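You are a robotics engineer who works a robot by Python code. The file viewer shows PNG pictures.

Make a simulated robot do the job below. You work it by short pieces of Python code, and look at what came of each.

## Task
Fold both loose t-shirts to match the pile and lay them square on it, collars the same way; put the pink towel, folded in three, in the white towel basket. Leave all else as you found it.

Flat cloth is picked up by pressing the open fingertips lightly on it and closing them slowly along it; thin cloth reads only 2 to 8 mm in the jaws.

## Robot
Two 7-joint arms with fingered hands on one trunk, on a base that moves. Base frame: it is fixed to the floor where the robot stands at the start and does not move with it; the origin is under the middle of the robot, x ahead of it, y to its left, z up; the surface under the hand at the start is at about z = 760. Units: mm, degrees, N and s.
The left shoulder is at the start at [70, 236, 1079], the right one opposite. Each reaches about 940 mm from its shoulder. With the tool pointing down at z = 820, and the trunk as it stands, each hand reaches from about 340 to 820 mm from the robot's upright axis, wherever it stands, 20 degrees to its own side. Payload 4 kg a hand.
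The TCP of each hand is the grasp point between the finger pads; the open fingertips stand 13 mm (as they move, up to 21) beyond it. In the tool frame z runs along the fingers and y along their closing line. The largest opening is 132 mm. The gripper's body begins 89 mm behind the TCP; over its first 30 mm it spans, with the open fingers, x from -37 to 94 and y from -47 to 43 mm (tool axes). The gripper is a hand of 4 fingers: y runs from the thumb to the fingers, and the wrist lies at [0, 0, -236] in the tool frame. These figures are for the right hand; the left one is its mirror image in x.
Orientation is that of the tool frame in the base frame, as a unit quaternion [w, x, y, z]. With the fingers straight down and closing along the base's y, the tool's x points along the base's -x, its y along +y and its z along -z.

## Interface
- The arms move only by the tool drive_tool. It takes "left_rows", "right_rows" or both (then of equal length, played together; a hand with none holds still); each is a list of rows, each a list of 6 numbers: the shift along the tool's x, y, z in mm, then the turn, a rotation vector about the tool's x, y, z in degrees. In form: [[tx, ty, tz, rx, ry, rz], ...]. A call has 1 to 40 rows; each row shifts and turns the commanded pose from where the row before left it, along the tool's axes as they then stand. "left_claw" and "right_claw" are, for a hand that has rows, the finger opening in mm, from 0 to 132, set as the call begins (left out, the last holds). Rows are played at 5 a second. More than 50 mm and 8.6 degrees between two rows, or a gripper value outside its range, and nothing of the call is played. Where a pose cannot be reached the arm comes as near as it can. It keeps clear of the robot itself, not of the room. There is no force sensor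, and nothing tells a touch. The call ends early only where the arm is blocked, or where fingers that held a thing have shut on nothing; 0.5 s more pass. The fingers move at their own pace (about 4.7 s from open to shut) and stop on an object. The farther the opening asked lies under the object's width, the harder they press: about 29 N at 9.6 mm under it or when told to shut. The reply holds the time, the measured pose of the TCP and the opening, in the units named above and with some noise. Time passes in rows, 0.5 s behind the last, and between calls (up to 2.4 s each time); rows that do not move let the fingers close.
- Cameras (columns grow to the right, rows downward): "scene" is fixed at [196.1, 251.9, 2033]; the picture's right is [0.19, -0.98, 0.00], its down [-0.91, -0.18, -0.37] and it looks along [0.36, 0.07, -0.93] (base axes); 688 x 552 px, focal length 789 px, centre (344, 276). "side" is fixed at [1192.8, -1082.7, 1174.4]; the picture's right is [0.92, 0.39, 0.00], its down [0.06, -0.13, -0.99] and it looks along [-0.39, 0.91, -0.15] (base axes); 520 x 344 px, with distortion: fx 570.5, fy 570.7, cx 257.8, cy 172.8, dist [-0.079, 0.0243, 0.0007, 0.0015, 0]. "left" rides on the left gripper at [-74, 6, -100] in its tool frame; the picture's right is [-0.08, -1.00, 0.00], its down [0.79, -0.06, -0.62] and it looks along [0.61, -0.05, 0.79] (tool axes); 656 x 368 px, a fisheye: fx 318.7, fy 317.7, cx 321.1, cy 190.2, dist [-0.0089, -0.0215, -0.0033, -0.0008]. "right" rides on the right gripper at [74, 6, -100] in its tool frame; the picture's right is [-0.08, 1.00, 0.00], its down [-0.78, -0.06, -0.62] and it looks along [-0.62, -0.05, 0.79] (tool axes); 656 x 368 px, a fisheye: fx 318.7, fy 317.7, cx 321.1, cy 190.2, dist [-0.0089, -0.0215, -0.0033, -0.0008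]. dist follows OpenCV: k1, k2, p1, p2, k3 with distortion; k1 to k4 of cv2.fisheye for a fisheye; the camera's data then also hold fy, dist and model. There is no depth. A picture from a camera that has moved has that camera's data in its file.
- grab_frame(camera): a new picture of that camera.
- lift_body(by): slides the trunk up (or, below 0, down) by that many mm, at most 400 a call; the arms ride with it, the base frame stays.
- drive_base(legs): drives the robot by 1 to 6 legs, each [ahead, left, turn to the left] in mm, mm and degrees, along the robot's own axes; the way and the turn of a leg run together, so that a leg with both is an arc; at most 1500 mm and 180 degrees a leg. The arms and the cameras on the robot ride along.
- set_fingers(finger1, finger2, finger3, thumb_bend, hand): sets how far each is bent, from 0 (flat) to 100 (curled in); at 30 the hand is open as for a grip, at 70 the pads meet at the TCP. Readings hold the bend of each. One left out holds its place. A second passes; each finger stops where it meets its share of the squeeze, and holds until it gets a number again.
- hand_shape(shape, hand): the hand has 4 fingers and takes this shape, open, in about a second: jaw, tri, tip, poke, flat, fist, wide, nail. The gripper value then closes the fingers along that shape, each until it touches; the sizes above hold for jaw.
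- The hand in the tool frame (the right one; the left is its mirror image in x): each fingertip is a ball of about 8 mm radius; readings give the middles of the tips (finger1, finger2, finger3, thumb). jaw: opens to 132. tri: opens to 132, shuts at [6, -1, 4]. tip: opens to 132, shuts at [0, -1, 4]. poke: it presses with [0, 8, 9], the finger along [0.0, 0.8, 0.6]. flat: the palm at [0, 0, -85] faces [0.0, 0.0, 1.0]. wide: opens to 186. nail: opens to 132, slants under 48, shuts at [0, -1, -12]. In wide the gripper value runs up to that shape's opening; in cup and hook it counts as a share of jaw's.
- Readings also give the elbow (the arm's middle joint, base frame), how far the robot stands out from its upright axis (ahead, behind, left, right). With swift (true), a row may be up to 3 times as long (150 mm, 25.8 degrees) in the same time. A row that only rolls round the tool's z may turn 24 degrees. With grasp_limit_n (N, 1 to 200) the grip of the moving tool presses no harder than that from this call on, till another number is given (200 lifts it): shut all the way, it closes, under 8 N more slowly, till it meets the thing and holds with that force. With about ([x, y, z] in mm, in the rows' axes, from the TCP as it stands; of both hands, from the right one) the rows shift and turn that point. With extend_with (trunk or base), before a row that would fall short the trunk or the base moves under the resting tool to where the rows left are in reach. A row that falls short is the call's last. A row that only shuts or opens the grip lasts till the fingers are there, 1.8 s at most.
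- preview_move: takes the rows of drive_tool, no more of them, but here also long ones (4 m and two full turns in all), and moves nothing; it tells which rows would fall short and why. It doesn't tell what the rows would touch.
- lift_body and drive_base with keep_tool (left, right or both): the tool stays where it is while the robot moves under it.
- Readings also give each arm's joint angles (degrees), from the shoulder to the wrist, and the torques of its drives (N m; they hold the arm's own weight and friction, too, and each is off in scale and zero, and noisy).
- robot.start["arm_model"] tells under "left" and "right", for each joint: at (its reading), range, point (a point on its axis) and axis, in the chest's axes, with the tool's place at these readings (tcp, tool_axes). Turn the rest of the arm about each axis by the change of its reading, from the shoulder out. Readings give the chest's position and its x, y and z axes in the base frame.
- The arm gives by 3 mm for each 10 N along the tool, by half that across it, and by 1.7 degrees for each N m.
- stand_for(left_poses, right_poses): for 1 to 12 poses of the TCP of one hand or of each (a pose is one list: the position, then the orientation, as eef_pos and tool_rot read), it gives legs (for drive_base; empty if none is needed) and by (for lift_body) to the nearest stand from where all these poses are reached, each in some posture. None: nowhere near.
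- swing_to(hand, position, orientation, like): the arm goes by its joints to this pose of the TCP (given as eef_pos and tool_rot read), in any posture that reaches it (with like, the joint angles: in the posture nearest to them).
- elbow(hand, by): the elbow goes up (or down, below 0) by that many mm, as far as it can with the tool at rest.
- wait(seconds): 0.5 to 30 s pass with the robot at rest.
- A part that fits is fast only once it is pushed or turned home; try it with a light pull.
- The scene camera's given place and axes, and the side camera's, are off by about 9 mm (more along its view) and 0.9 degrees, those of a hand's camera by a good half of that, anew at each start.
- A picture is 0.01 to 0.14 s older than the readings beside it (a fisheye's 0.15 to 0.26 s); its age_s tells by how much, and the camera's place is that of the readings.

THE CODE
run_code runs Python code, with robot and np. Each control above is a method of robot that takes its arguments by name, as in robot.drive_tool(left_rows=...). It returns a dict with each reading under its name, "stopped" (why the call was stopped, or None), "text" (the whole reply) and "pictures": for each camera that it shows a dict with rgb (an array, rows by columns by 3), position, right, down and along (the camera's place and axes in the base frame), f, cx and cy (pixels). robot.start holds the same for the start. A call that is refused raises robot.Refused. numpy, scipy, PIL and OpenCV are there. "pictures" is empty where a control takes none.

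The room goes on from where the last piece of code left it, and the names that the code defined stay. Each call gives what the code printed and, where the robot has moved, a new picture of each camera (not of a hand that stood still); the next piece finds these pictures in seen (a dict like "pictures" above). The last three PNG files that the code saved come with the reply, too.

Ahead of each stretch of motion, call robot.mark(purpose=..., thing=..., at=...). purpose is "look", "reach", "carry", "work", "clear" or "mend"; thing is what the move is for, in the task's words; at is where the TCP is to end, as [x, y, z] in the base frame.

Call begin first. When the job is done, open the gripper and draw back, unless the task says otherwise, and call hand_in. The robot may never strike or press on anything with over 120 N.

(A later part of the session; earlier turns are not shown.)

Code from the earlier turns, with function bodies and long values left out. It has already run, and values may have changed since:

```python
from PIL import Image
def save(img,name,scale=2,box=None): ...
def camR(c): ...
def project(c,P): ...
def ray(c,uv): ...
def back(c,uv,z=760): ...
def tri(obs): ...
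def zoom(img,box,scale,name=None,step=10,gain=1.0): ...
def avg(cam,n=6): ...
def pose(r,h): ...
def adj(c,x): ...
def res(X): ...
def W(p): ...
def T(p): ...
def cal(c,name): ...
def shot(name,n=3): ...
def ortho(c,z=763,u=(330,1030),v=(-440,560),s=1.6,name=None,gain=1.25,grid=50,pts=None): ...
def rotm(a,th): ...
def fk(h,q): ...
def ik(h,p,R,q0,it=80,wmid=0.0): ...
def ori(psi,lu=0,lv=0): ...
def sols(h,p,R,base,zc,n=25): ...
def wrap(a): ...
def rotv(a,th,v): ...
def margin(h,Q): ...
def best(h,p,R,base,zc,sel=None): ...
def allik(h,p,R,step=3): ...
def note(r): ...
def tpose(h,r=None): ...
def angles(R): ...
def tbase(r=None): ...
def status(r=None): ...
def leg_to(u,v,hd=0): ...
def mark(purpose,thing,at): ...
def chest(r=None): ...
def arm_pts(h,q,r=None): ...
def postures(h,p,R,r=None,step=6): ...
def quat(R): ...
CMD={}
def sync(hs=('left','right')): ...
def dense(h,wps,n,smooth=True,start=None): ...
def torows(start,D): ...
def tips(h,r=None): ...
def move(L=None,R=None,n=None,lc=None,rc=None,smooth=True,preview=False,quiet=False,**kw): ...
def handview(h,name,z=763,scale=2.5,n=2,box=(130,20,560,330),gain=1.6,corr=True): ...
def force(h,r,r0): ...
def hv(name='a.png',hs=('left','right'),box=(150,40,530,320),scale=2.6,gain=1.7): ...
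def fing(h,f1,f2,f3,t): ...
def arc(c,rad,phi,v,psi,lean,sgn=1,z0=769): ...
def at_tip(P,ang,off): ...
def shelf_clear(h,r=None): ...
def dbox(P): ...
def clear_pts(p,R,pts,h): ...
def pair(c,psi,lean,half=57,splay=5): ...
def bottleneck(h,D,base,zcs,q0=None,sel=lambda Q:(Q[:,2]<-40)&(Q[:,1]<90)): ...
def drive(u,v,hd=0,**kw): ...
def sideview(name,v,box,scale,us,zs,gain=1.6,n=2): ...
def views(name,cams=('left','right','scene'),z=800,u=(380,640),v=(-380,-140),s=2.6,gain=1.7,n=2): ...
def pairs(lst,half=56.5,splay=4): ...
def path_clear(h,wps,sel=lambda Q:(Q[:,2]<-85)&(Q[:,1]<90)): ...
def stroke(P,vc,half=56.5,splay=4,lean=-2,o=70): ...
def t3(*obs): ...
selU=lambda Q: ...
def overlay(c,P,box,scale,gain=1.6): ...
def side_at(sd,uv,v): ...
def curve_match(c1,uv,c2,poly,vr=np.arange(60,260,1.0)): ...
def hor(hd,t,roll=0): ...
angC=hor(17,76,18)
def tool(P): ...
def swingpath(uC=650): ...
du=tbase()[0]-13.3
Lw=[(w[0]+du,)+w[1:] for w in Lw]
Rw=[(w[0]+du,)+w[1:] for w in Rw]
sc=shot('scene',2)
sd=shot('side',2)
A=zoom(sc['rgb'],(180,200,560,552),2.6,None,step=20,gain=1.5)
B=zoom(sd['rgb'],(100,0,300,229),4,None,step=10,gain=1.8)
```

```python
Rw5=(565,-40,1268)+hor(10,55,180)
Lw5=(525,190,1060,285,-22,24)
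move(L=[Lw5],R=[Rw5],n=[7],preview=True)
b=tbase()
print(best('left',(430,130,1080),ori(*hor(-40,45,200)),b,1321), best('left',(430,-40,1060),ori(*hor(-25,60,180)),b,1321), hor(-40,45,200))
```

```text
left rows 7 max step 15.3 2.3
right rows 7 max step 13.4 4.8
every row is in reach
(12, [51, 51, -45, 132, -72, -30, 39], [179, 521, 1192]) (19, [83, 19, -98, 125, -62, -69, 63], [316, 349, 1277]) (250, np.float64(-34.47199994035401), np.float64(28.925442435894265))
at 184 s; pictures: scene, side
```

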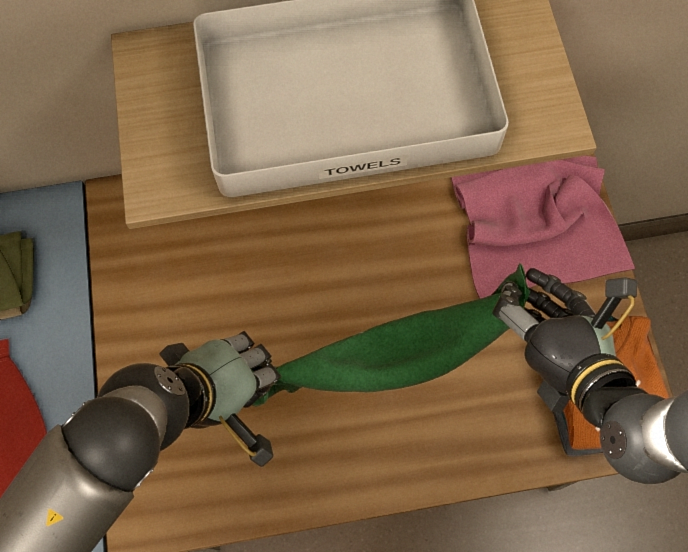

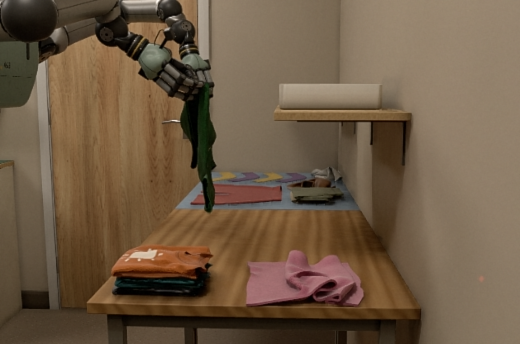

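```python
Lw5=(530,165,1030,280,-22,26)
r=move(L=[Lw5],R=[Rw5],n=[7])
mark('reach','green t-shirt',(450,130,1080))
r=move(L=[(528,168,1034,278,-23,26),(455,135,1080,255,-36,28)],n=[4,6],lc=70)
sc=shot('scene',2); sd=shot('side',2)
A=zoom(sc['rgb'],(240,150,620,502),2.6,None,step=20,gain=1.5)
B=zoom(sd['rgb'],(100,0,300,229),4,None,step=10,gain=1.8)
Image.fromarray(np.hstack([A[:915],B[:915]])).save('a.png')
```

```text
["left joints allow a turn about the tool's z of: [250.0, -110.0]", "right joints allow a turn about the tool's z of: [280.0, -80.0]"]
left at [ 530.6  163.9 1030.4] [-80.2 -22.   26. ] err [ 0.6 -1.1  0.4] open 17.5 q [ 109.   45. -123.  106.  -34.    1.   71.] tip z [1024.5 1022.2 1037.3 1013.3]
right at [ 564.8  -40.5 1268.1] [-80.1 -54.1  -9.2] err [-0.2 -0.5  0.1] open 15.8 q [ 117.   32.  -94.  114.  -72.  -28. -110.] tip z [1275.9 1256.6 1239.3 1257.3]
["left joints allow a turn about the tool's z of: [220.0, -120.0]"]
left at [ 455.9  134.3 1080.3] [-105.2  -36.    27.9] err [ 0.9 -0.7  0.3] open 68.8 q [ 113.   54. -122.  131.  -33.  -24.   51.] tip z [1064.9 1080.5 1095.5 1057.5]
at 191 s; pictures: scene, right, left, side, a.png
```

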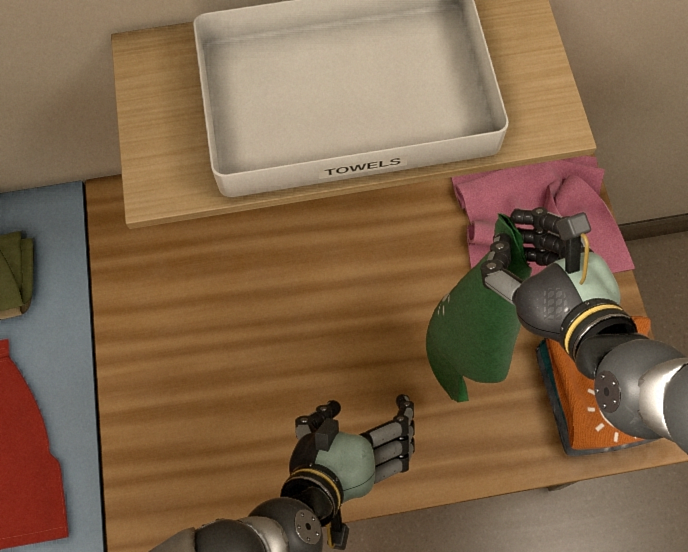

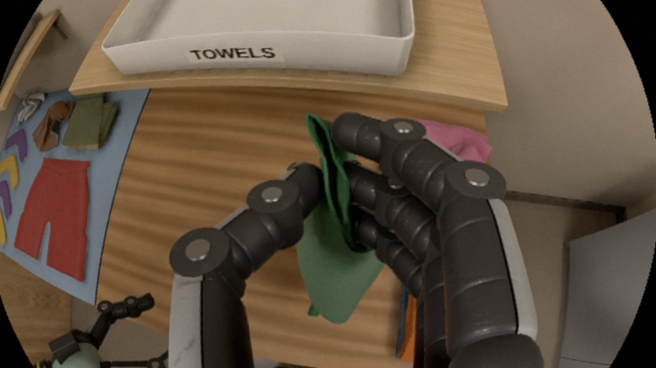

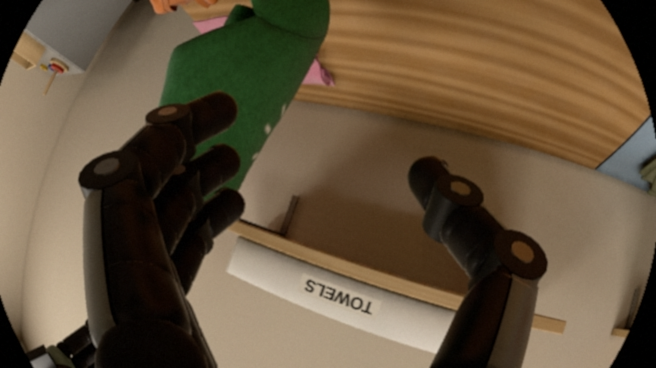

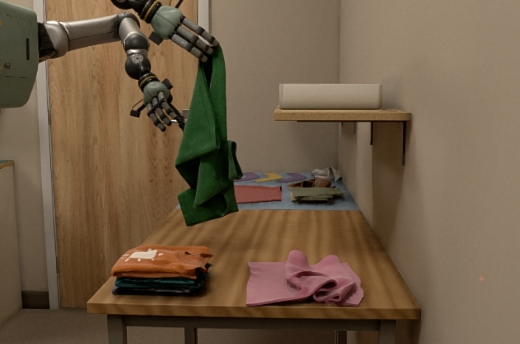

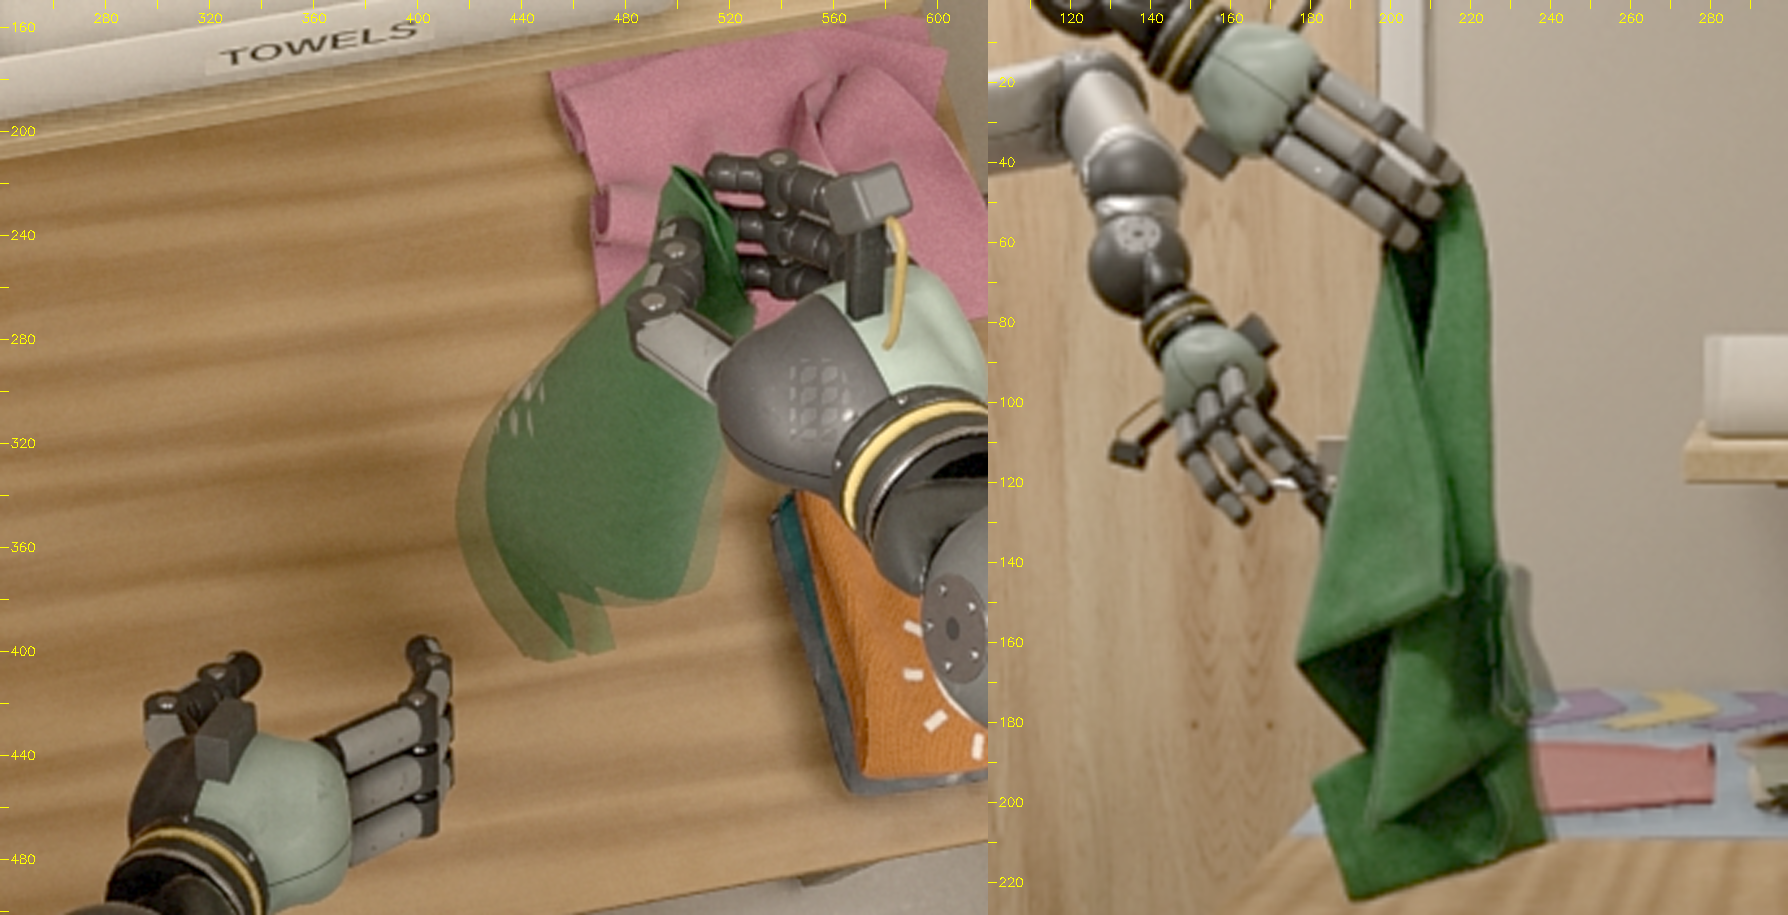

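```python
for i in range(3):
    s_=avg('side',1)
sc=shot('scene',2); sd=shot('side',2); lc_=shot('left',2); rc_=shot('right',2)
A=zoom(sc['rgb'],(380,190,600,440),4.4,None,step=10,gain=1.7)
B=zoom(sd['rgb'],(140,20,280,240),5,None,step=10,gain=1.9)
Image.fromarray(np.hstack([A[:1100],B[:1100]])).save('a.png')
A=zoom(lc_['rgb'],(100,0,400,260),3.2,None,step=10,gain=2)
B=zoom(rc_['rgb'],(200,90,500,350),3.2,None,step=10,gain=2)
Image.fromarray(np.hstack([A,B])).save('b.png')
```

```text
at 194 s; pictures: a.png, b.png
```

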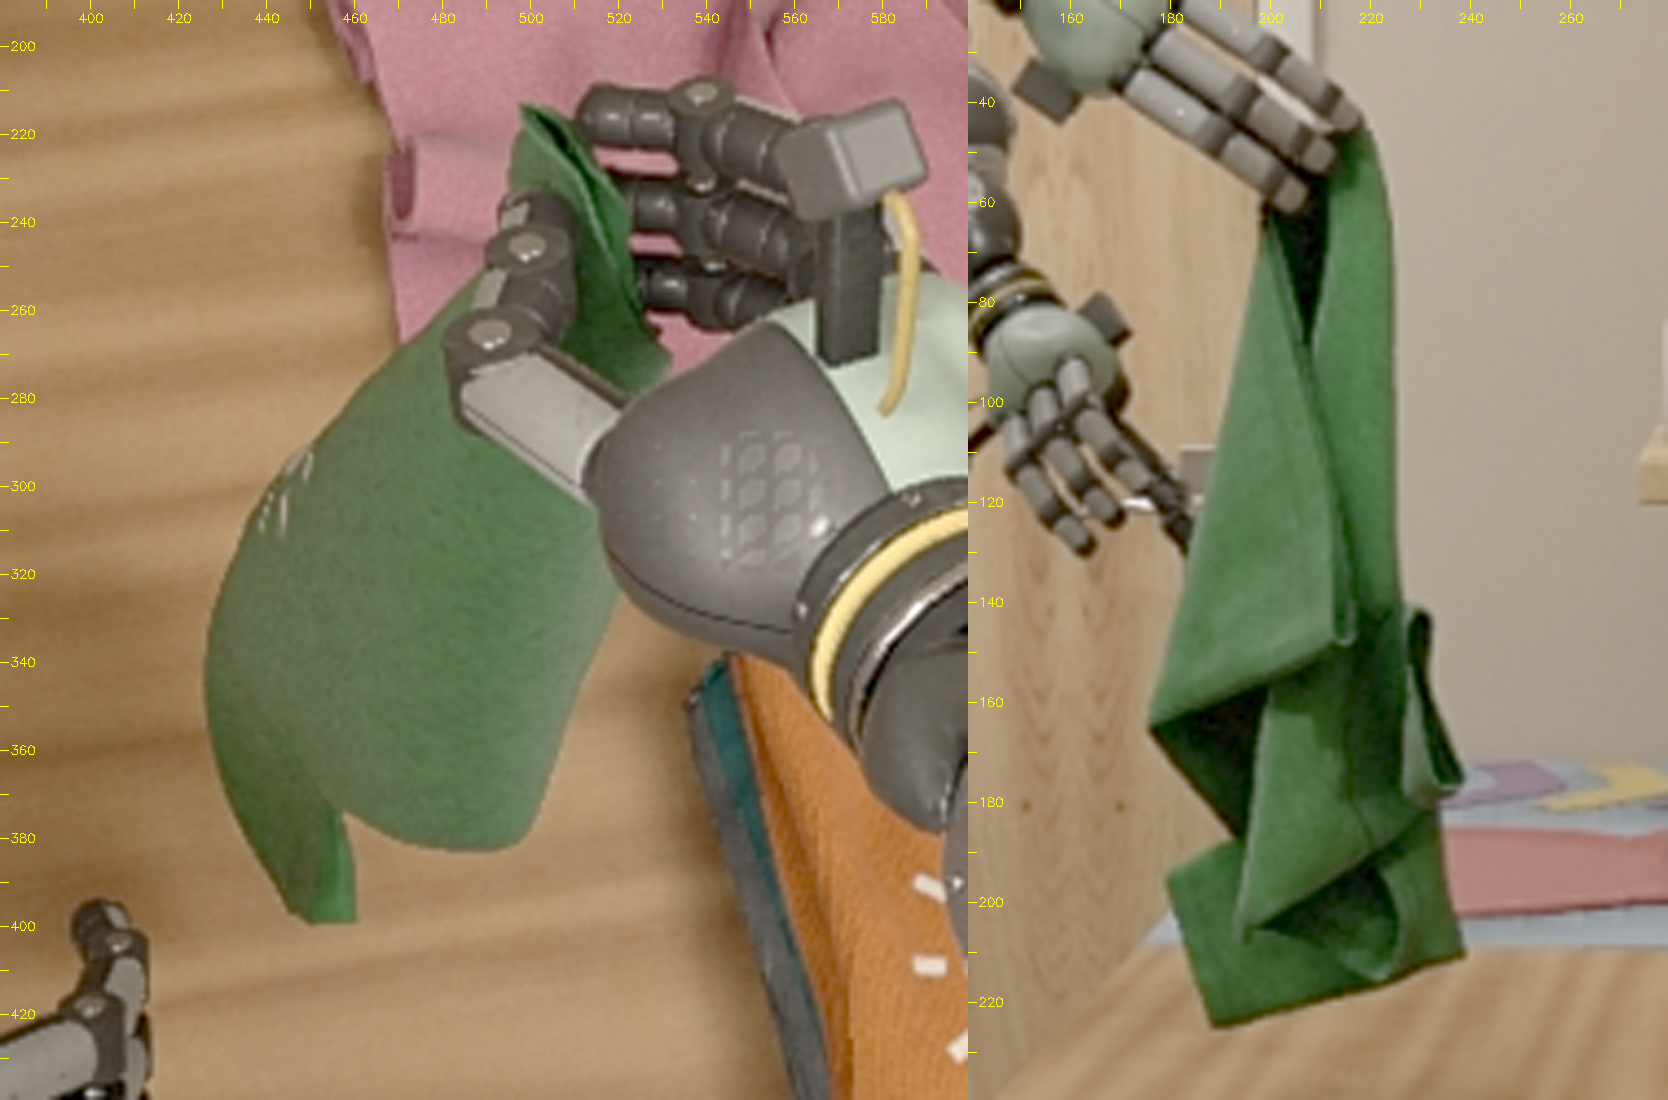

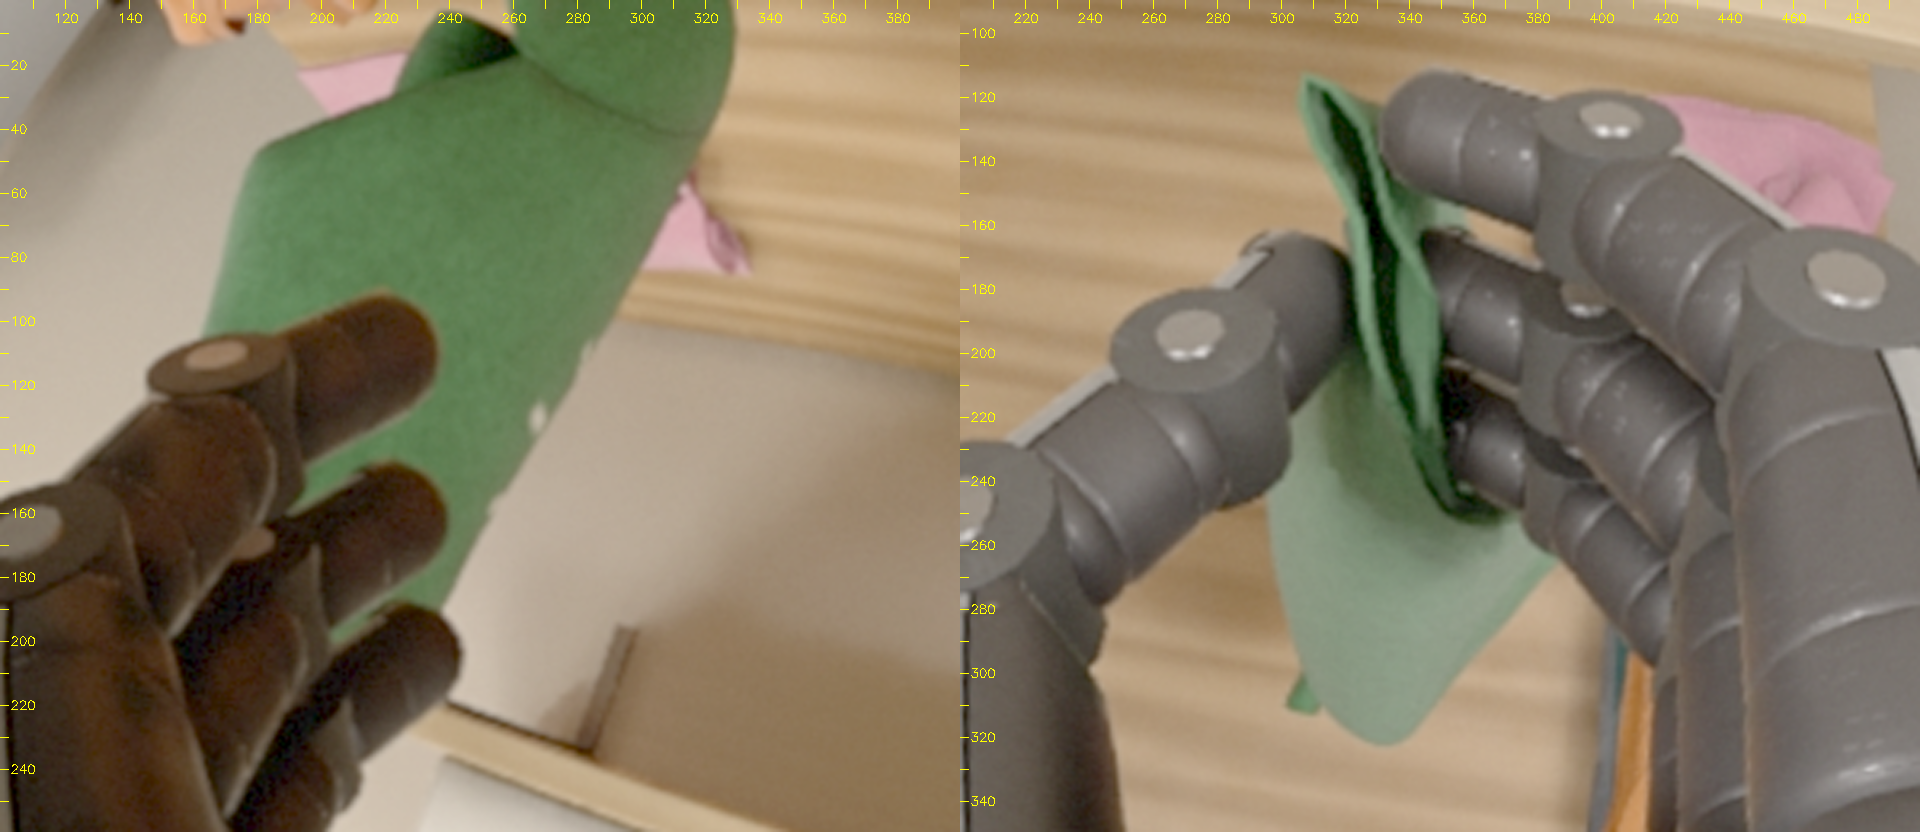

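```python
for v in (-140,-120,-100,-80): 
    P=side_at(sd,(215,148),v); print('B',np.round(P),np.round(project(sc,W(P))),np.round(project(rc_,W(P))))
print('knee',t3((sd,(176,164)),(sc,(487,383))), t3((sd,(176,164)),(lc_,(181,46))))
print('A',t3((sd,(180,195)),(sc,(455,399))), side_at(sd,(189,225),0))
b=tbase()
wp=[(545,-50,1266,230,-30,8),(520,-60,1262,170,-8,14),(505,-65,1260,110,10,-5),(500,-65,1262,65,15,-28),(500,-60,1268,25,15,-45)]
for w in wp:
    Q,E,C=postures('right',w[:3],ori(*w[3:]),step=8); m=margin('right',Q) if len(Q) else []
    print(w,len(Q))
    for k in np.argsort(-np.array(m))[:2]: print('   ',np.round(Q[k]),round(m[k]))
CMD['right'][3]=280.
move(R=wp,n=[8,8,8,7,7],preview=True)
```

```text
B [ 594. -140. 1046.] [549. 279.] [425. 229.]
B [ 591. -120. 1044.] [534. 283.] [408. 230.]
B [ 589. -100. 1042.] [520. 288.] [390. 230.]
B [ 586.  -80. 1040.] [505. 293.] [372. 231.]
knee (array([482. , -37.9, 995.2]), array([0.2, 0.2])) (array([481.6, -31.5, 994.7]), array([0.8, 0.8]))
A (array([484.3,  -5.4, 910.7]), array([0.2, 0.2])) [505.    0.  830.6]
(545, -50, 1266, 230, -30, 8) 2
    [ 142.    9. -124.   94.  -66.   18.  -61.] 18
    [ 151.    2. -139.   96.  -48.   26.  -53.] 8
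(520, -60, 1262, 170, -8, 14) 2
    [ 139.   -5. -135.   71.  -76.   48.  -21.] 8
    [ 144.   -8. -144.   75.  -63.   55.  -13.] 3
(505, -65, 1260, 110, 10, -5) 2
    [ 133.   -4. -145.   56.  -81.   76.   19.] 2
    [ 135.   -2. -146.   60.  -73.   76.   27.] 1
(500, -65, 1262, 65, 15, -28) 7
    [ 130.   18. -132.   67.  -60.   75.   83.] 15
    [ 128.   17. -128.   64.  -70.   74.   75.] 14
(500, -60, 1268, 25, 15, -45) 8
    [ 122.   32. -117.   74.  -51.   70.  131.] 30
    [ 125.   33. -123.   76.  -40.   71.  139.] 24
right rows 38 max step 3.7 8.3
every row is in reach
at 194 s; pictures: scene, side
```

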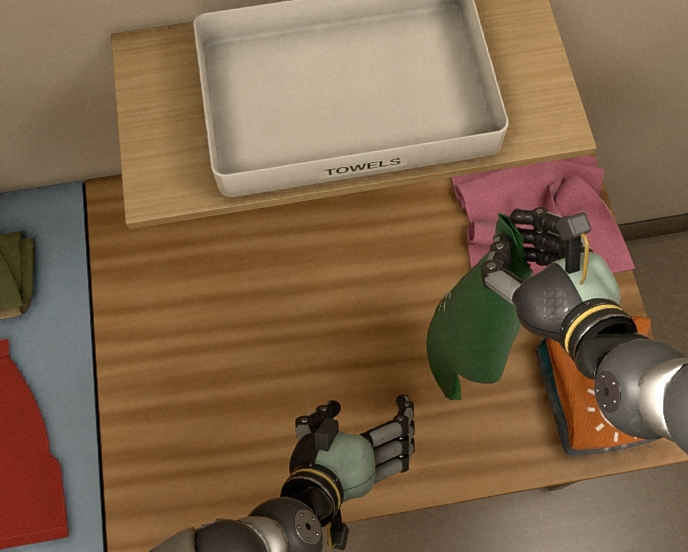

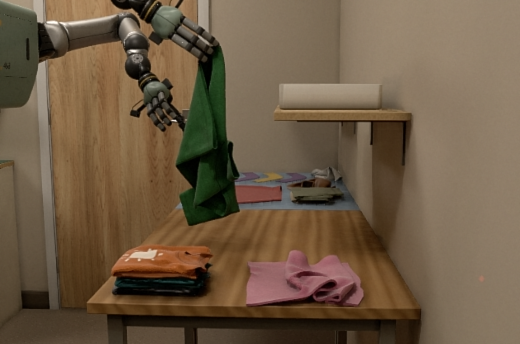

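```python
wp=[(535,-42,1266,230,-32,4),(500,-42,1262,172,-14,6),(480,-42,1260,118,-2,-10),(480,-42,1262,76,10,-28),(490,-40,1268,40,16,-42)]
CMD['left'][3]=255.
Lw=[(465,150,1080,245,-34,34),(480,165,1078,232,-31,42),(495,172,1075,220,-28,50),(510,165,1070,210,-25,57),(520,150,1065)+hor(-72,66,180)]
print(Lw[-1])
move(L=Lw,R=wp,n=[8,9,8,7,6],preview=True)
for w in wp:
    Q,E,C=postures('right',w[:3],ori(*w[3:]),step=8); m=margin('right',Q) if len(Q) else []
    for k in np.argsort(-np.array(m))[:1]: print('   ',np.round(Q[k]),round(m[k]))
```

```text
(520, 150, 1065, 198, np.float64(-20.39512162874653), np.float64(62.76973007548013))
left rows 38 max step 3.6 2.0
right rows 38 max step 4.2 7.6
every row is in reach
    [ 149.    8. -132.  100.  -53.   19.  -53.] 15
    [ 146.    4. -131.   89.  -61.   41.   -5.] 16
    [ 138.   17. -124.   86.  -64.   49.   43.] 20
    [ 131.   25. -123.   80.  -56.   62.   83.] 24
    [ 122.   30. -115.   74.  -57.   68.  115.] 27
at 194 s; pictures: scene, side
```

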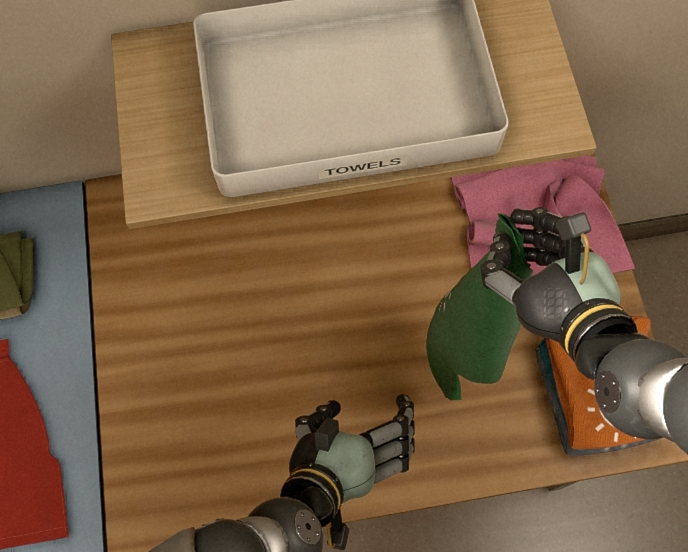

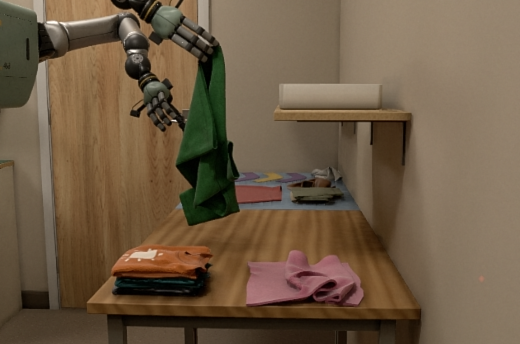

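```python
mark('reach','green t-shirt',Lw[-1][:3])
r=move(L=Lw,R=wp,n=[8,9,8,7,6],lc=56)
```

```text
["left joints allow a turn about the tool's z of: [160.0, -200.0]", "right joints allow a turn about the tool's z of: [70.0, -330.0]"]
left at [ 520.1  148.8 1064.6] [-162.4  -20.    62.8] err [ 0.1 -1.2 -0.4] open 55.9 q [  96.   57. -121.  100.   -2.   27.  -15.] tip z [1033.1 1054.7 1075.2 1054.5]
right at [ 490.5  -40.8 1268.7] [ 40.   16.  -42.2] err [ 0.5 -0.8  0.7] open 15.8 q [ 117.   30. -106.   71.  -71.   64.  106.] tip z [1274.6 1258.7 1244.9 1255.2]
at 202 s; pictures: scene, right, left, side
```

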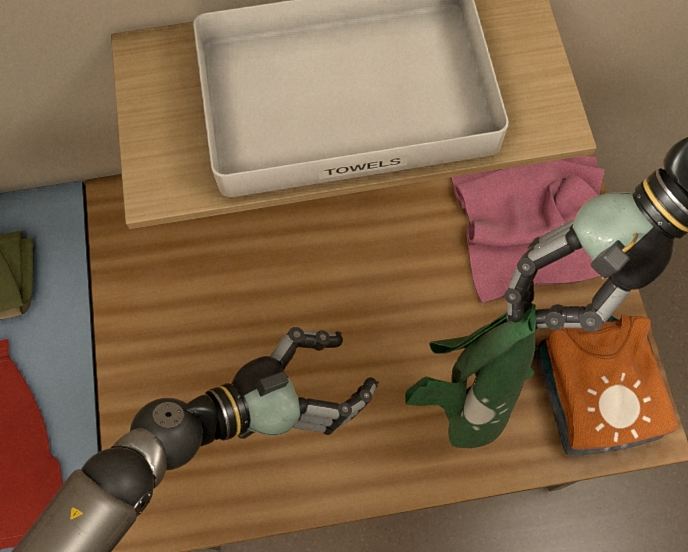

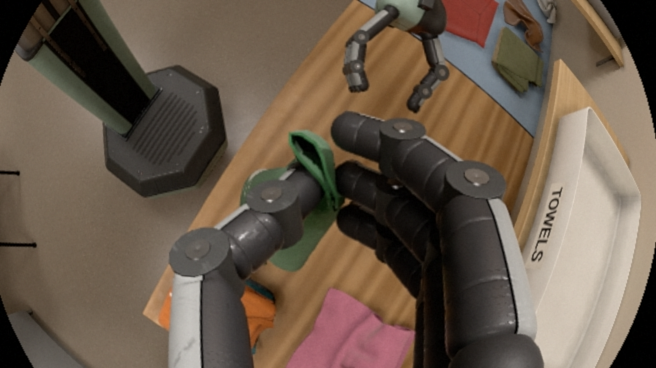

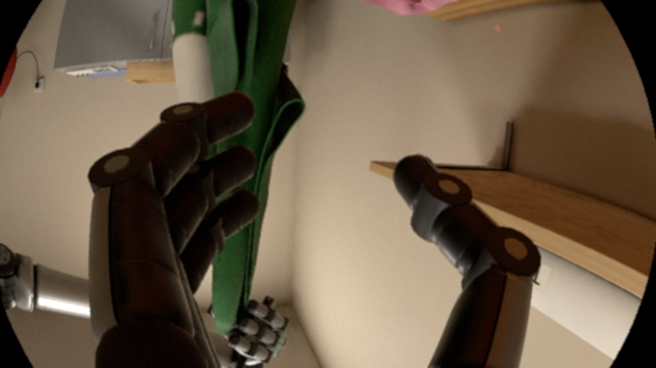

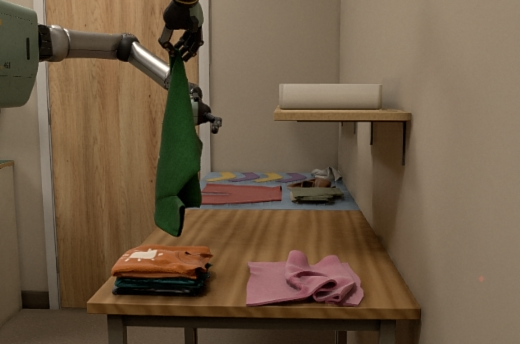

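```python
sc=shot('scene',2); sd=shot('side',2); lc_=shot('left',2); rc_=shot('right',2)
A=zoom(sc['rgb'],(340,230,560,480),4.4,None,step=10,gain=1.7)
B=zoom(sd['rgb'],(120,20,260,240),5,None,step=10,gain=1.9)
Image.fromarray(np.hstack([A[:1100],B[:1100]])).save('a.png')
A=zoom(lc_['rgb'],(160,0,500,368),3.2,'b.png',step=10,gain=2)
```

```text
at 207 s; pictures: a.png, b.png
```

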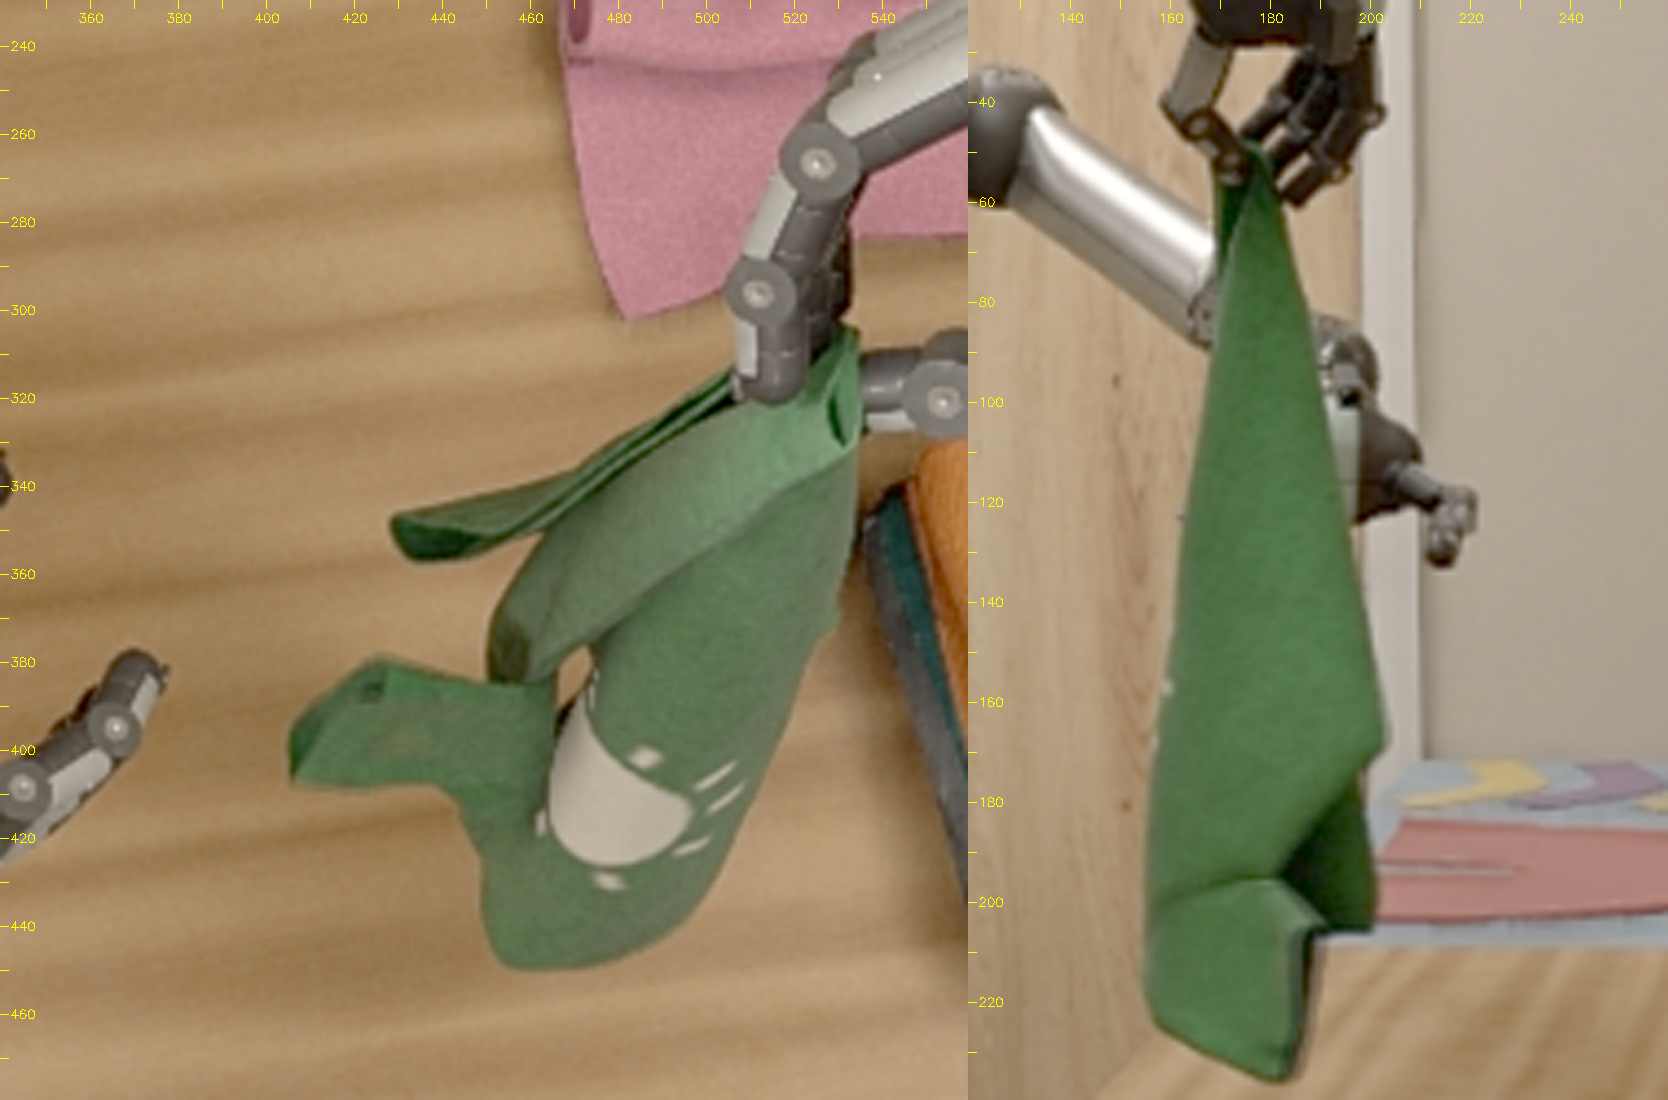

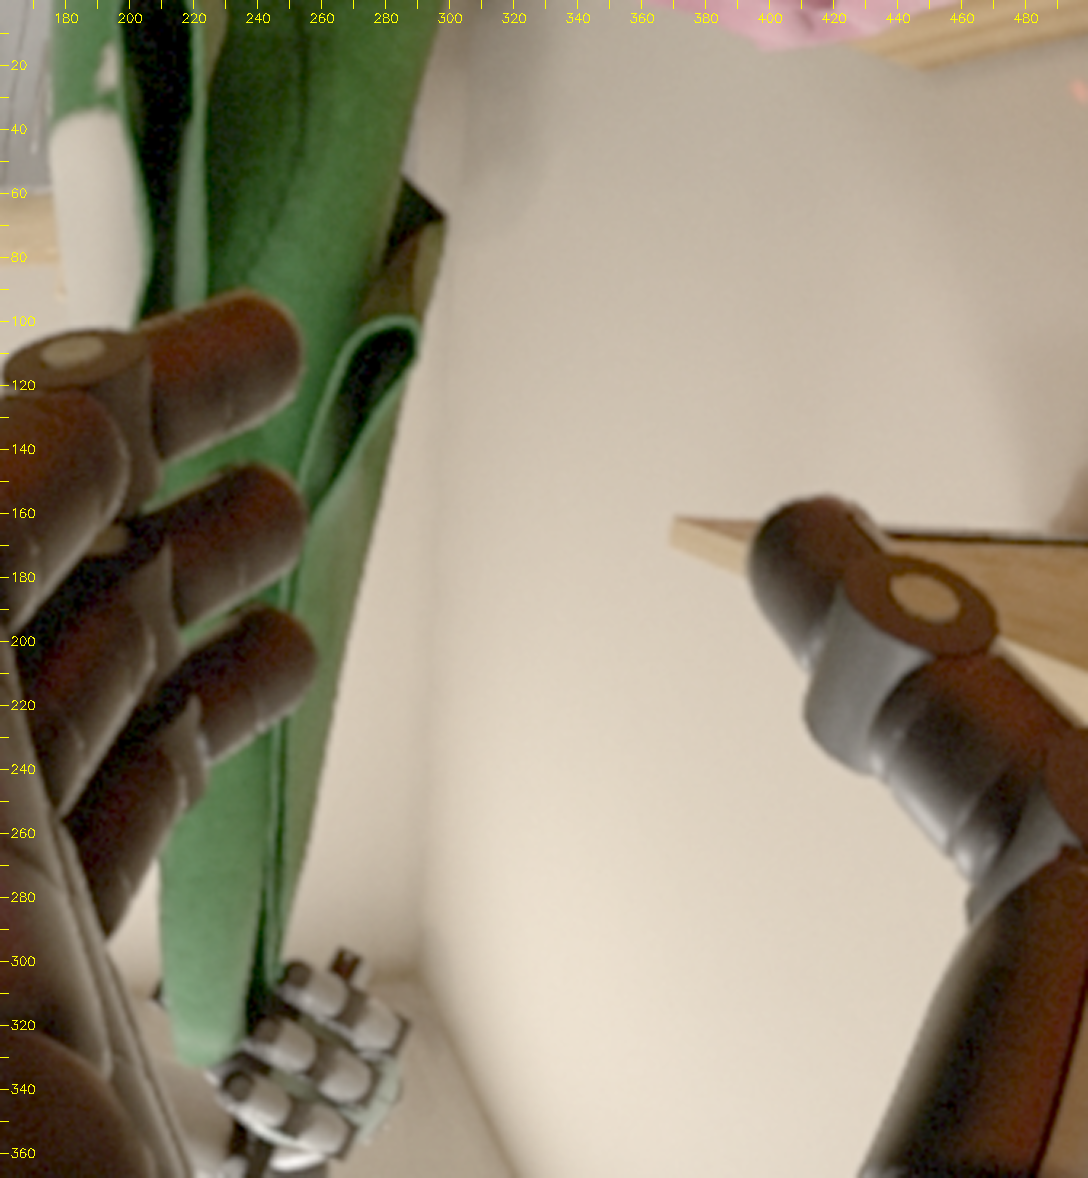

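```python
sc=shot('scene',2); sd=shot('side',2); lc_=shot('left',2)
A=zoom(sc['rgb'],(415,310,505,400),10,None,step=5,gain=1.8)
B=zoom(lc_['rgb'],(230,50,350,200),6,None,step=5,gain=2)
Image.fromarray(np.hstack([A,B])).save('a.png')
print(t3((sc,(429,349)),(lc_,(287,100))))
print(t3((sc,(437,356)),(lc_,(268,105))))
print('knee',t3((sd,(202,168)),(lc_,(299,67))))
print(t3((sc,(465,343)),(lc_,(254,165))))
status()
```

```text
(array([ 532.2,   32.9, 1029.8]), array([0.8, 0.8]))
(array([ 520. ,   25.2, 1034. ]), array([0.5, 0.5]))
knee (array([556.4, -51. , 989.8]), array([7.4, 7.4]))
(array([ 516.2,   -4.4, 1085.2]), array([0.7, 0.7]))
t 201.8 base [-86.2  29.9   0.1] chest z 1321.9
left [ 520.1  148.8 1064.6] [-162.4  -20.    62.8] open 55.9 q [  95.8   57.4 -121.4  100.1   -1.5   27.1  -15.4] elbow [ 192.   545.1 1327.1]
right [ 490.5  -40.8 1268.7] [ 40.   16.  -42.2] open 15.8 q [ 117.2   29.6 -105.5   70.8  -70.6   64.   106. ] elbow [ 266.8 -349.7 1460.1]
at 207 s; pictures: a.png
```

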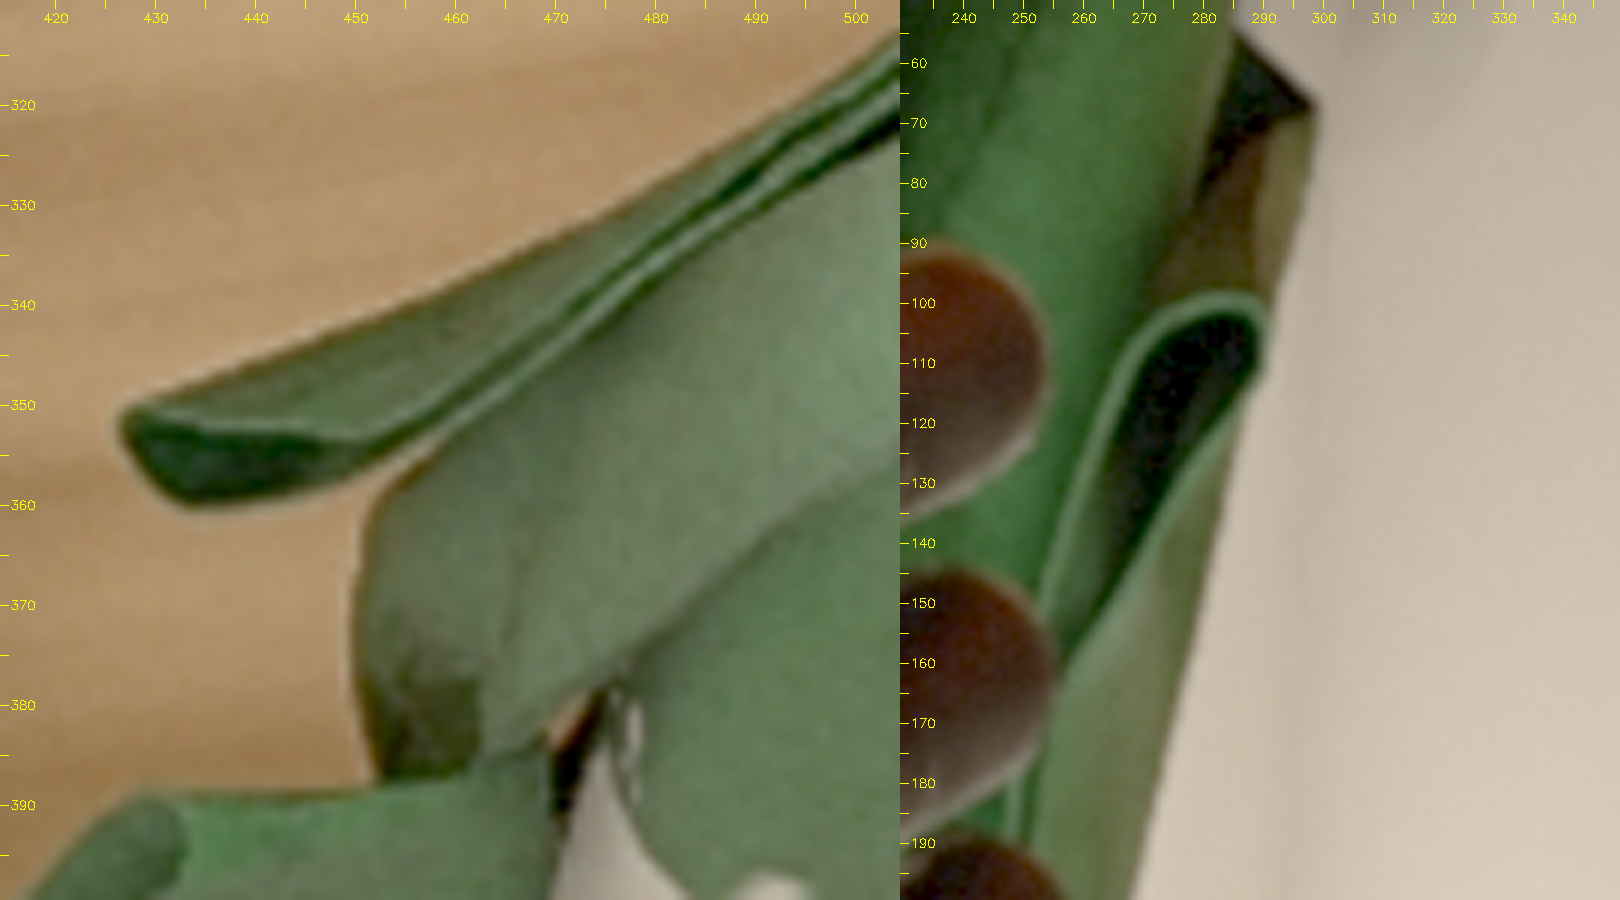

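```python
pts=[t3((sc,(427,351)),(lc_,(288,102))),t3((sc,(433,360)),(lc_,(270,105))),t3((sc,(452,354.5)),(lc_,(256,162)))]
print(pts)
Bm=(pts[0][0]+pts[1][0])/2; hd_=pts[2][0]-Bm; hd_/=np.linalg.norm(hd_)
angB=hor(-74,66,172); Rb=ori(*angB); print(np.round(Rb,2),Bm,hd_)
G=Bm+20*hd_+np.array([.31,-.86,-.42])*19-5*Rb[:,2]; print(G)
mark('reach','green t-shirt',G)
r=move(L=[tuple(G-38*Rb[:,2])+angB],n=[6],lc=42)
```

```text
[(array([ 531. ,   36.4, 1031.1]), array([2.1, 2.1])), (array([ 518. ,   31.6, 1033.6]), array([2.8, 2.8])), (array([ 510.8,   13.8, 1078.5]), array([3.7, 3.7]))]
[[-0.  -1.   0.2]
 [-0.4 -0.2 -0.9]
 [ 0.9 -0.1 -0.4]] [ 524.5   34.  1032.3] [-0.3 -0.4  0.9]
[ 523.9   14.3 1044.1]
["left joints allow a turn about the tool's z of: [160.0, -210.0]"]
left at [ 514.1   47.  1059. ] [-172.4  -18.    63.5] err [-0.2 -0.7 -0.5] open 41.2 q [  94.   46. -120.  101.    1.   17.  -20.] tip z [1024.1 1045.  1066.  1054.4]
at 209 s; pictures: scene, left, side
```

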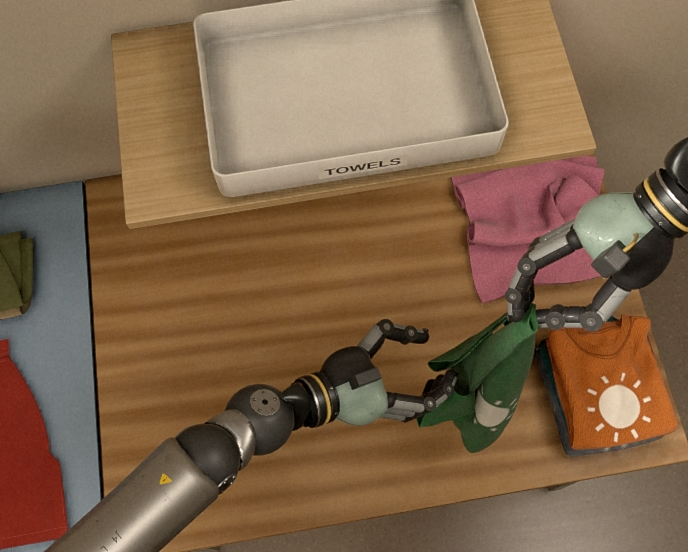

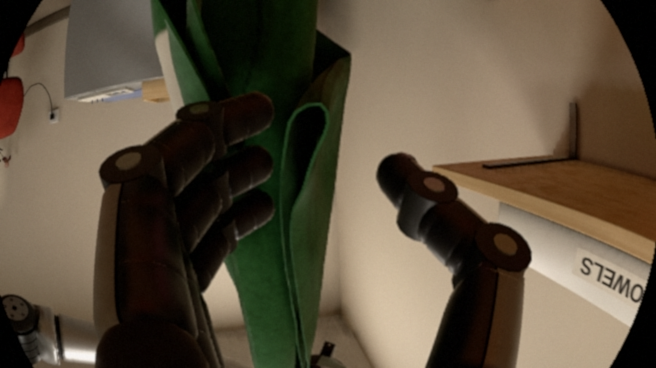

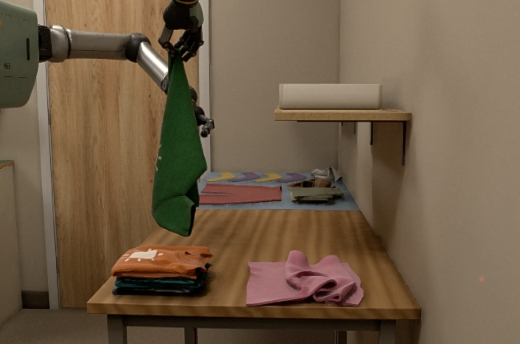

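```python
for i in range(2): s_=avg('side',1)
sc=shot('scene',1); lc_=shot('left',1); sd=shot('side',1)
A=zoom(sc['rgb'],(395,310,505,420),9,None,step=5,gain=1.8)
B=zoom(lc_['rgb'],(230,50,410,248),5,None,step=10,gain=2.2)
Image.fromarray(np.hstack([A,B])).save('a.png')
```

```text
at 212 s; pictures: a.png
```

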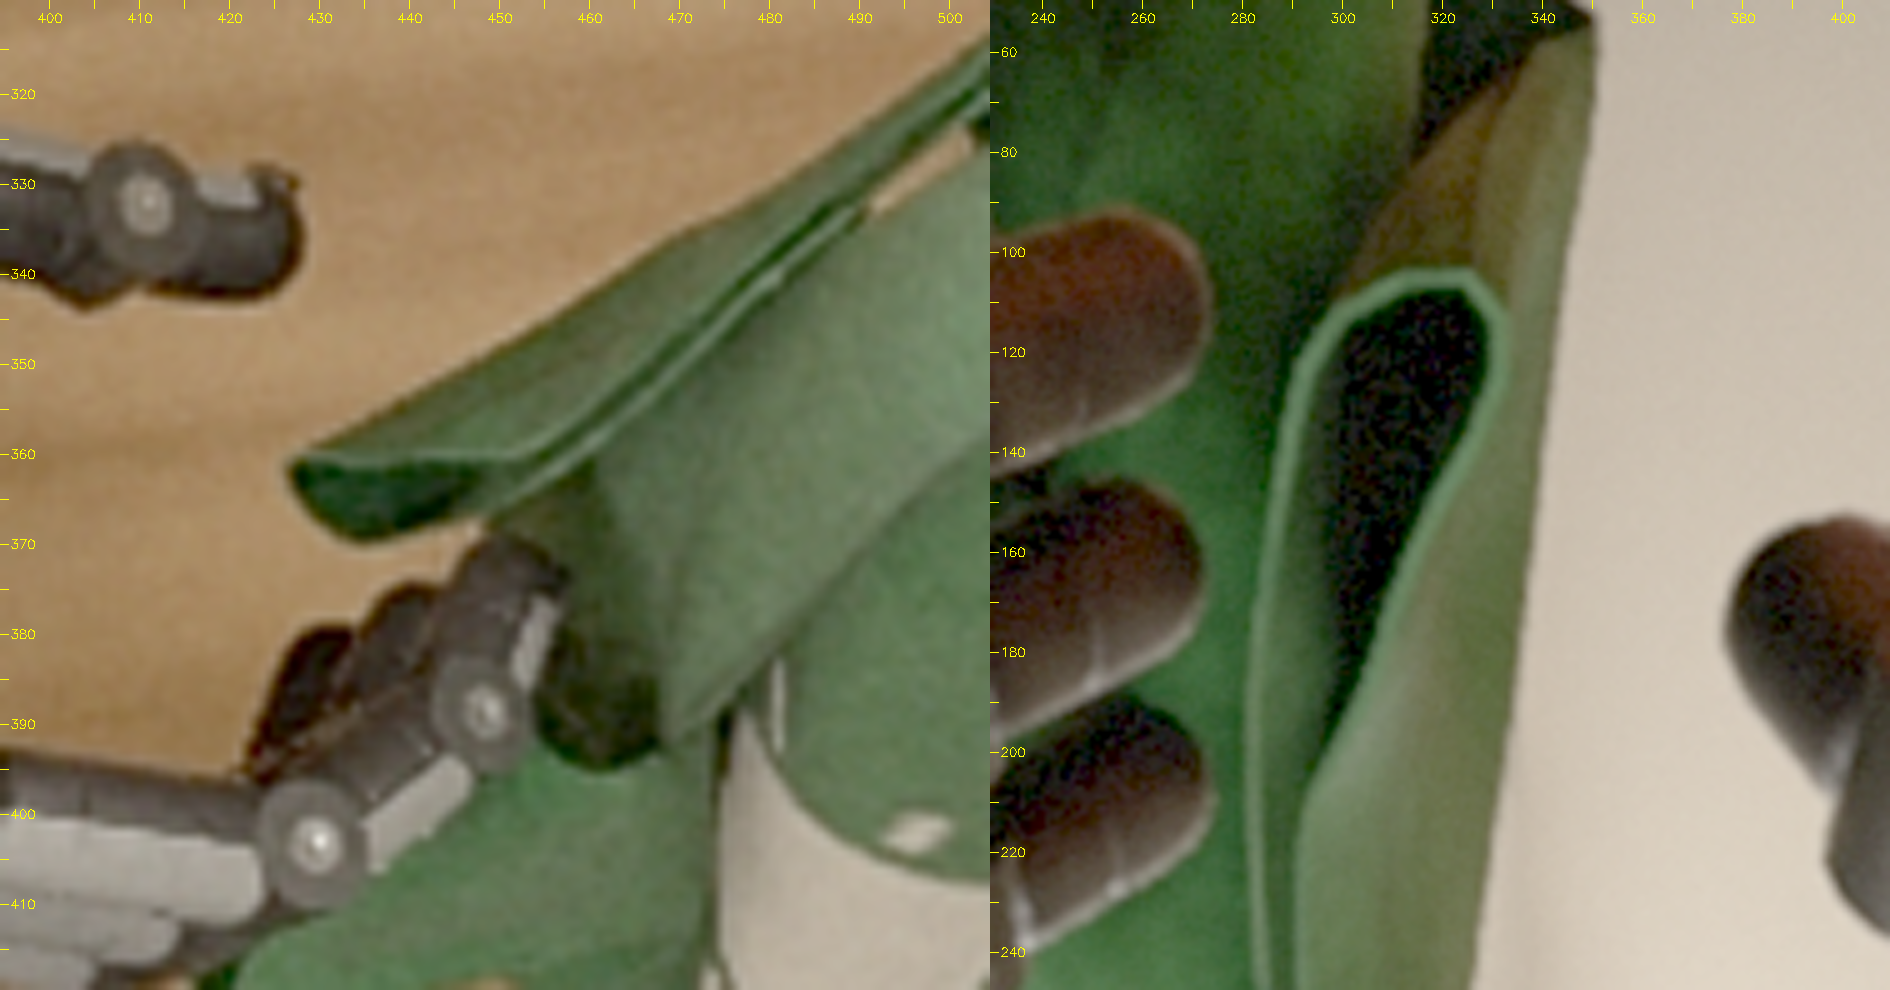

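```python
p,Rm=tpose('left')
pts=[t3((sc,(427,361)),(lc_,(329,110))),t3((sc,(433.5,369)),(lc_,(297,115))),t3((sc,(452,362)),(lc_,(288,205)))]
for P,e in pts: print(P,e,np.round(Rm.T@(P-p)))
Bm=(pts[0][0]+pts[1][0])/2; hd_=pts[2][0]-Bm; hd_/=np.linalg.norm(hd_)
G=Bm+20*hd_+np.array([.31,-.86,-.42])*20-5*Rb[:,2]; print(G,np.round(Rm.T@(G-p)))
```

```text
[ 518.4   39.5 1031.7] [2.7 2.7] [-22.   1.  19.]
[ 506.4   33.3 1032.8] [2.6 2.6] [-18.  14.  21.]
[ 501.3   15.3 1075.8] [2.8 2.8] [29. 17. 18.]
[ 512.9   15.1 1043.4] [-0. 10. 34.]
at 212 s; pictures: none, as the robot has not moved
```

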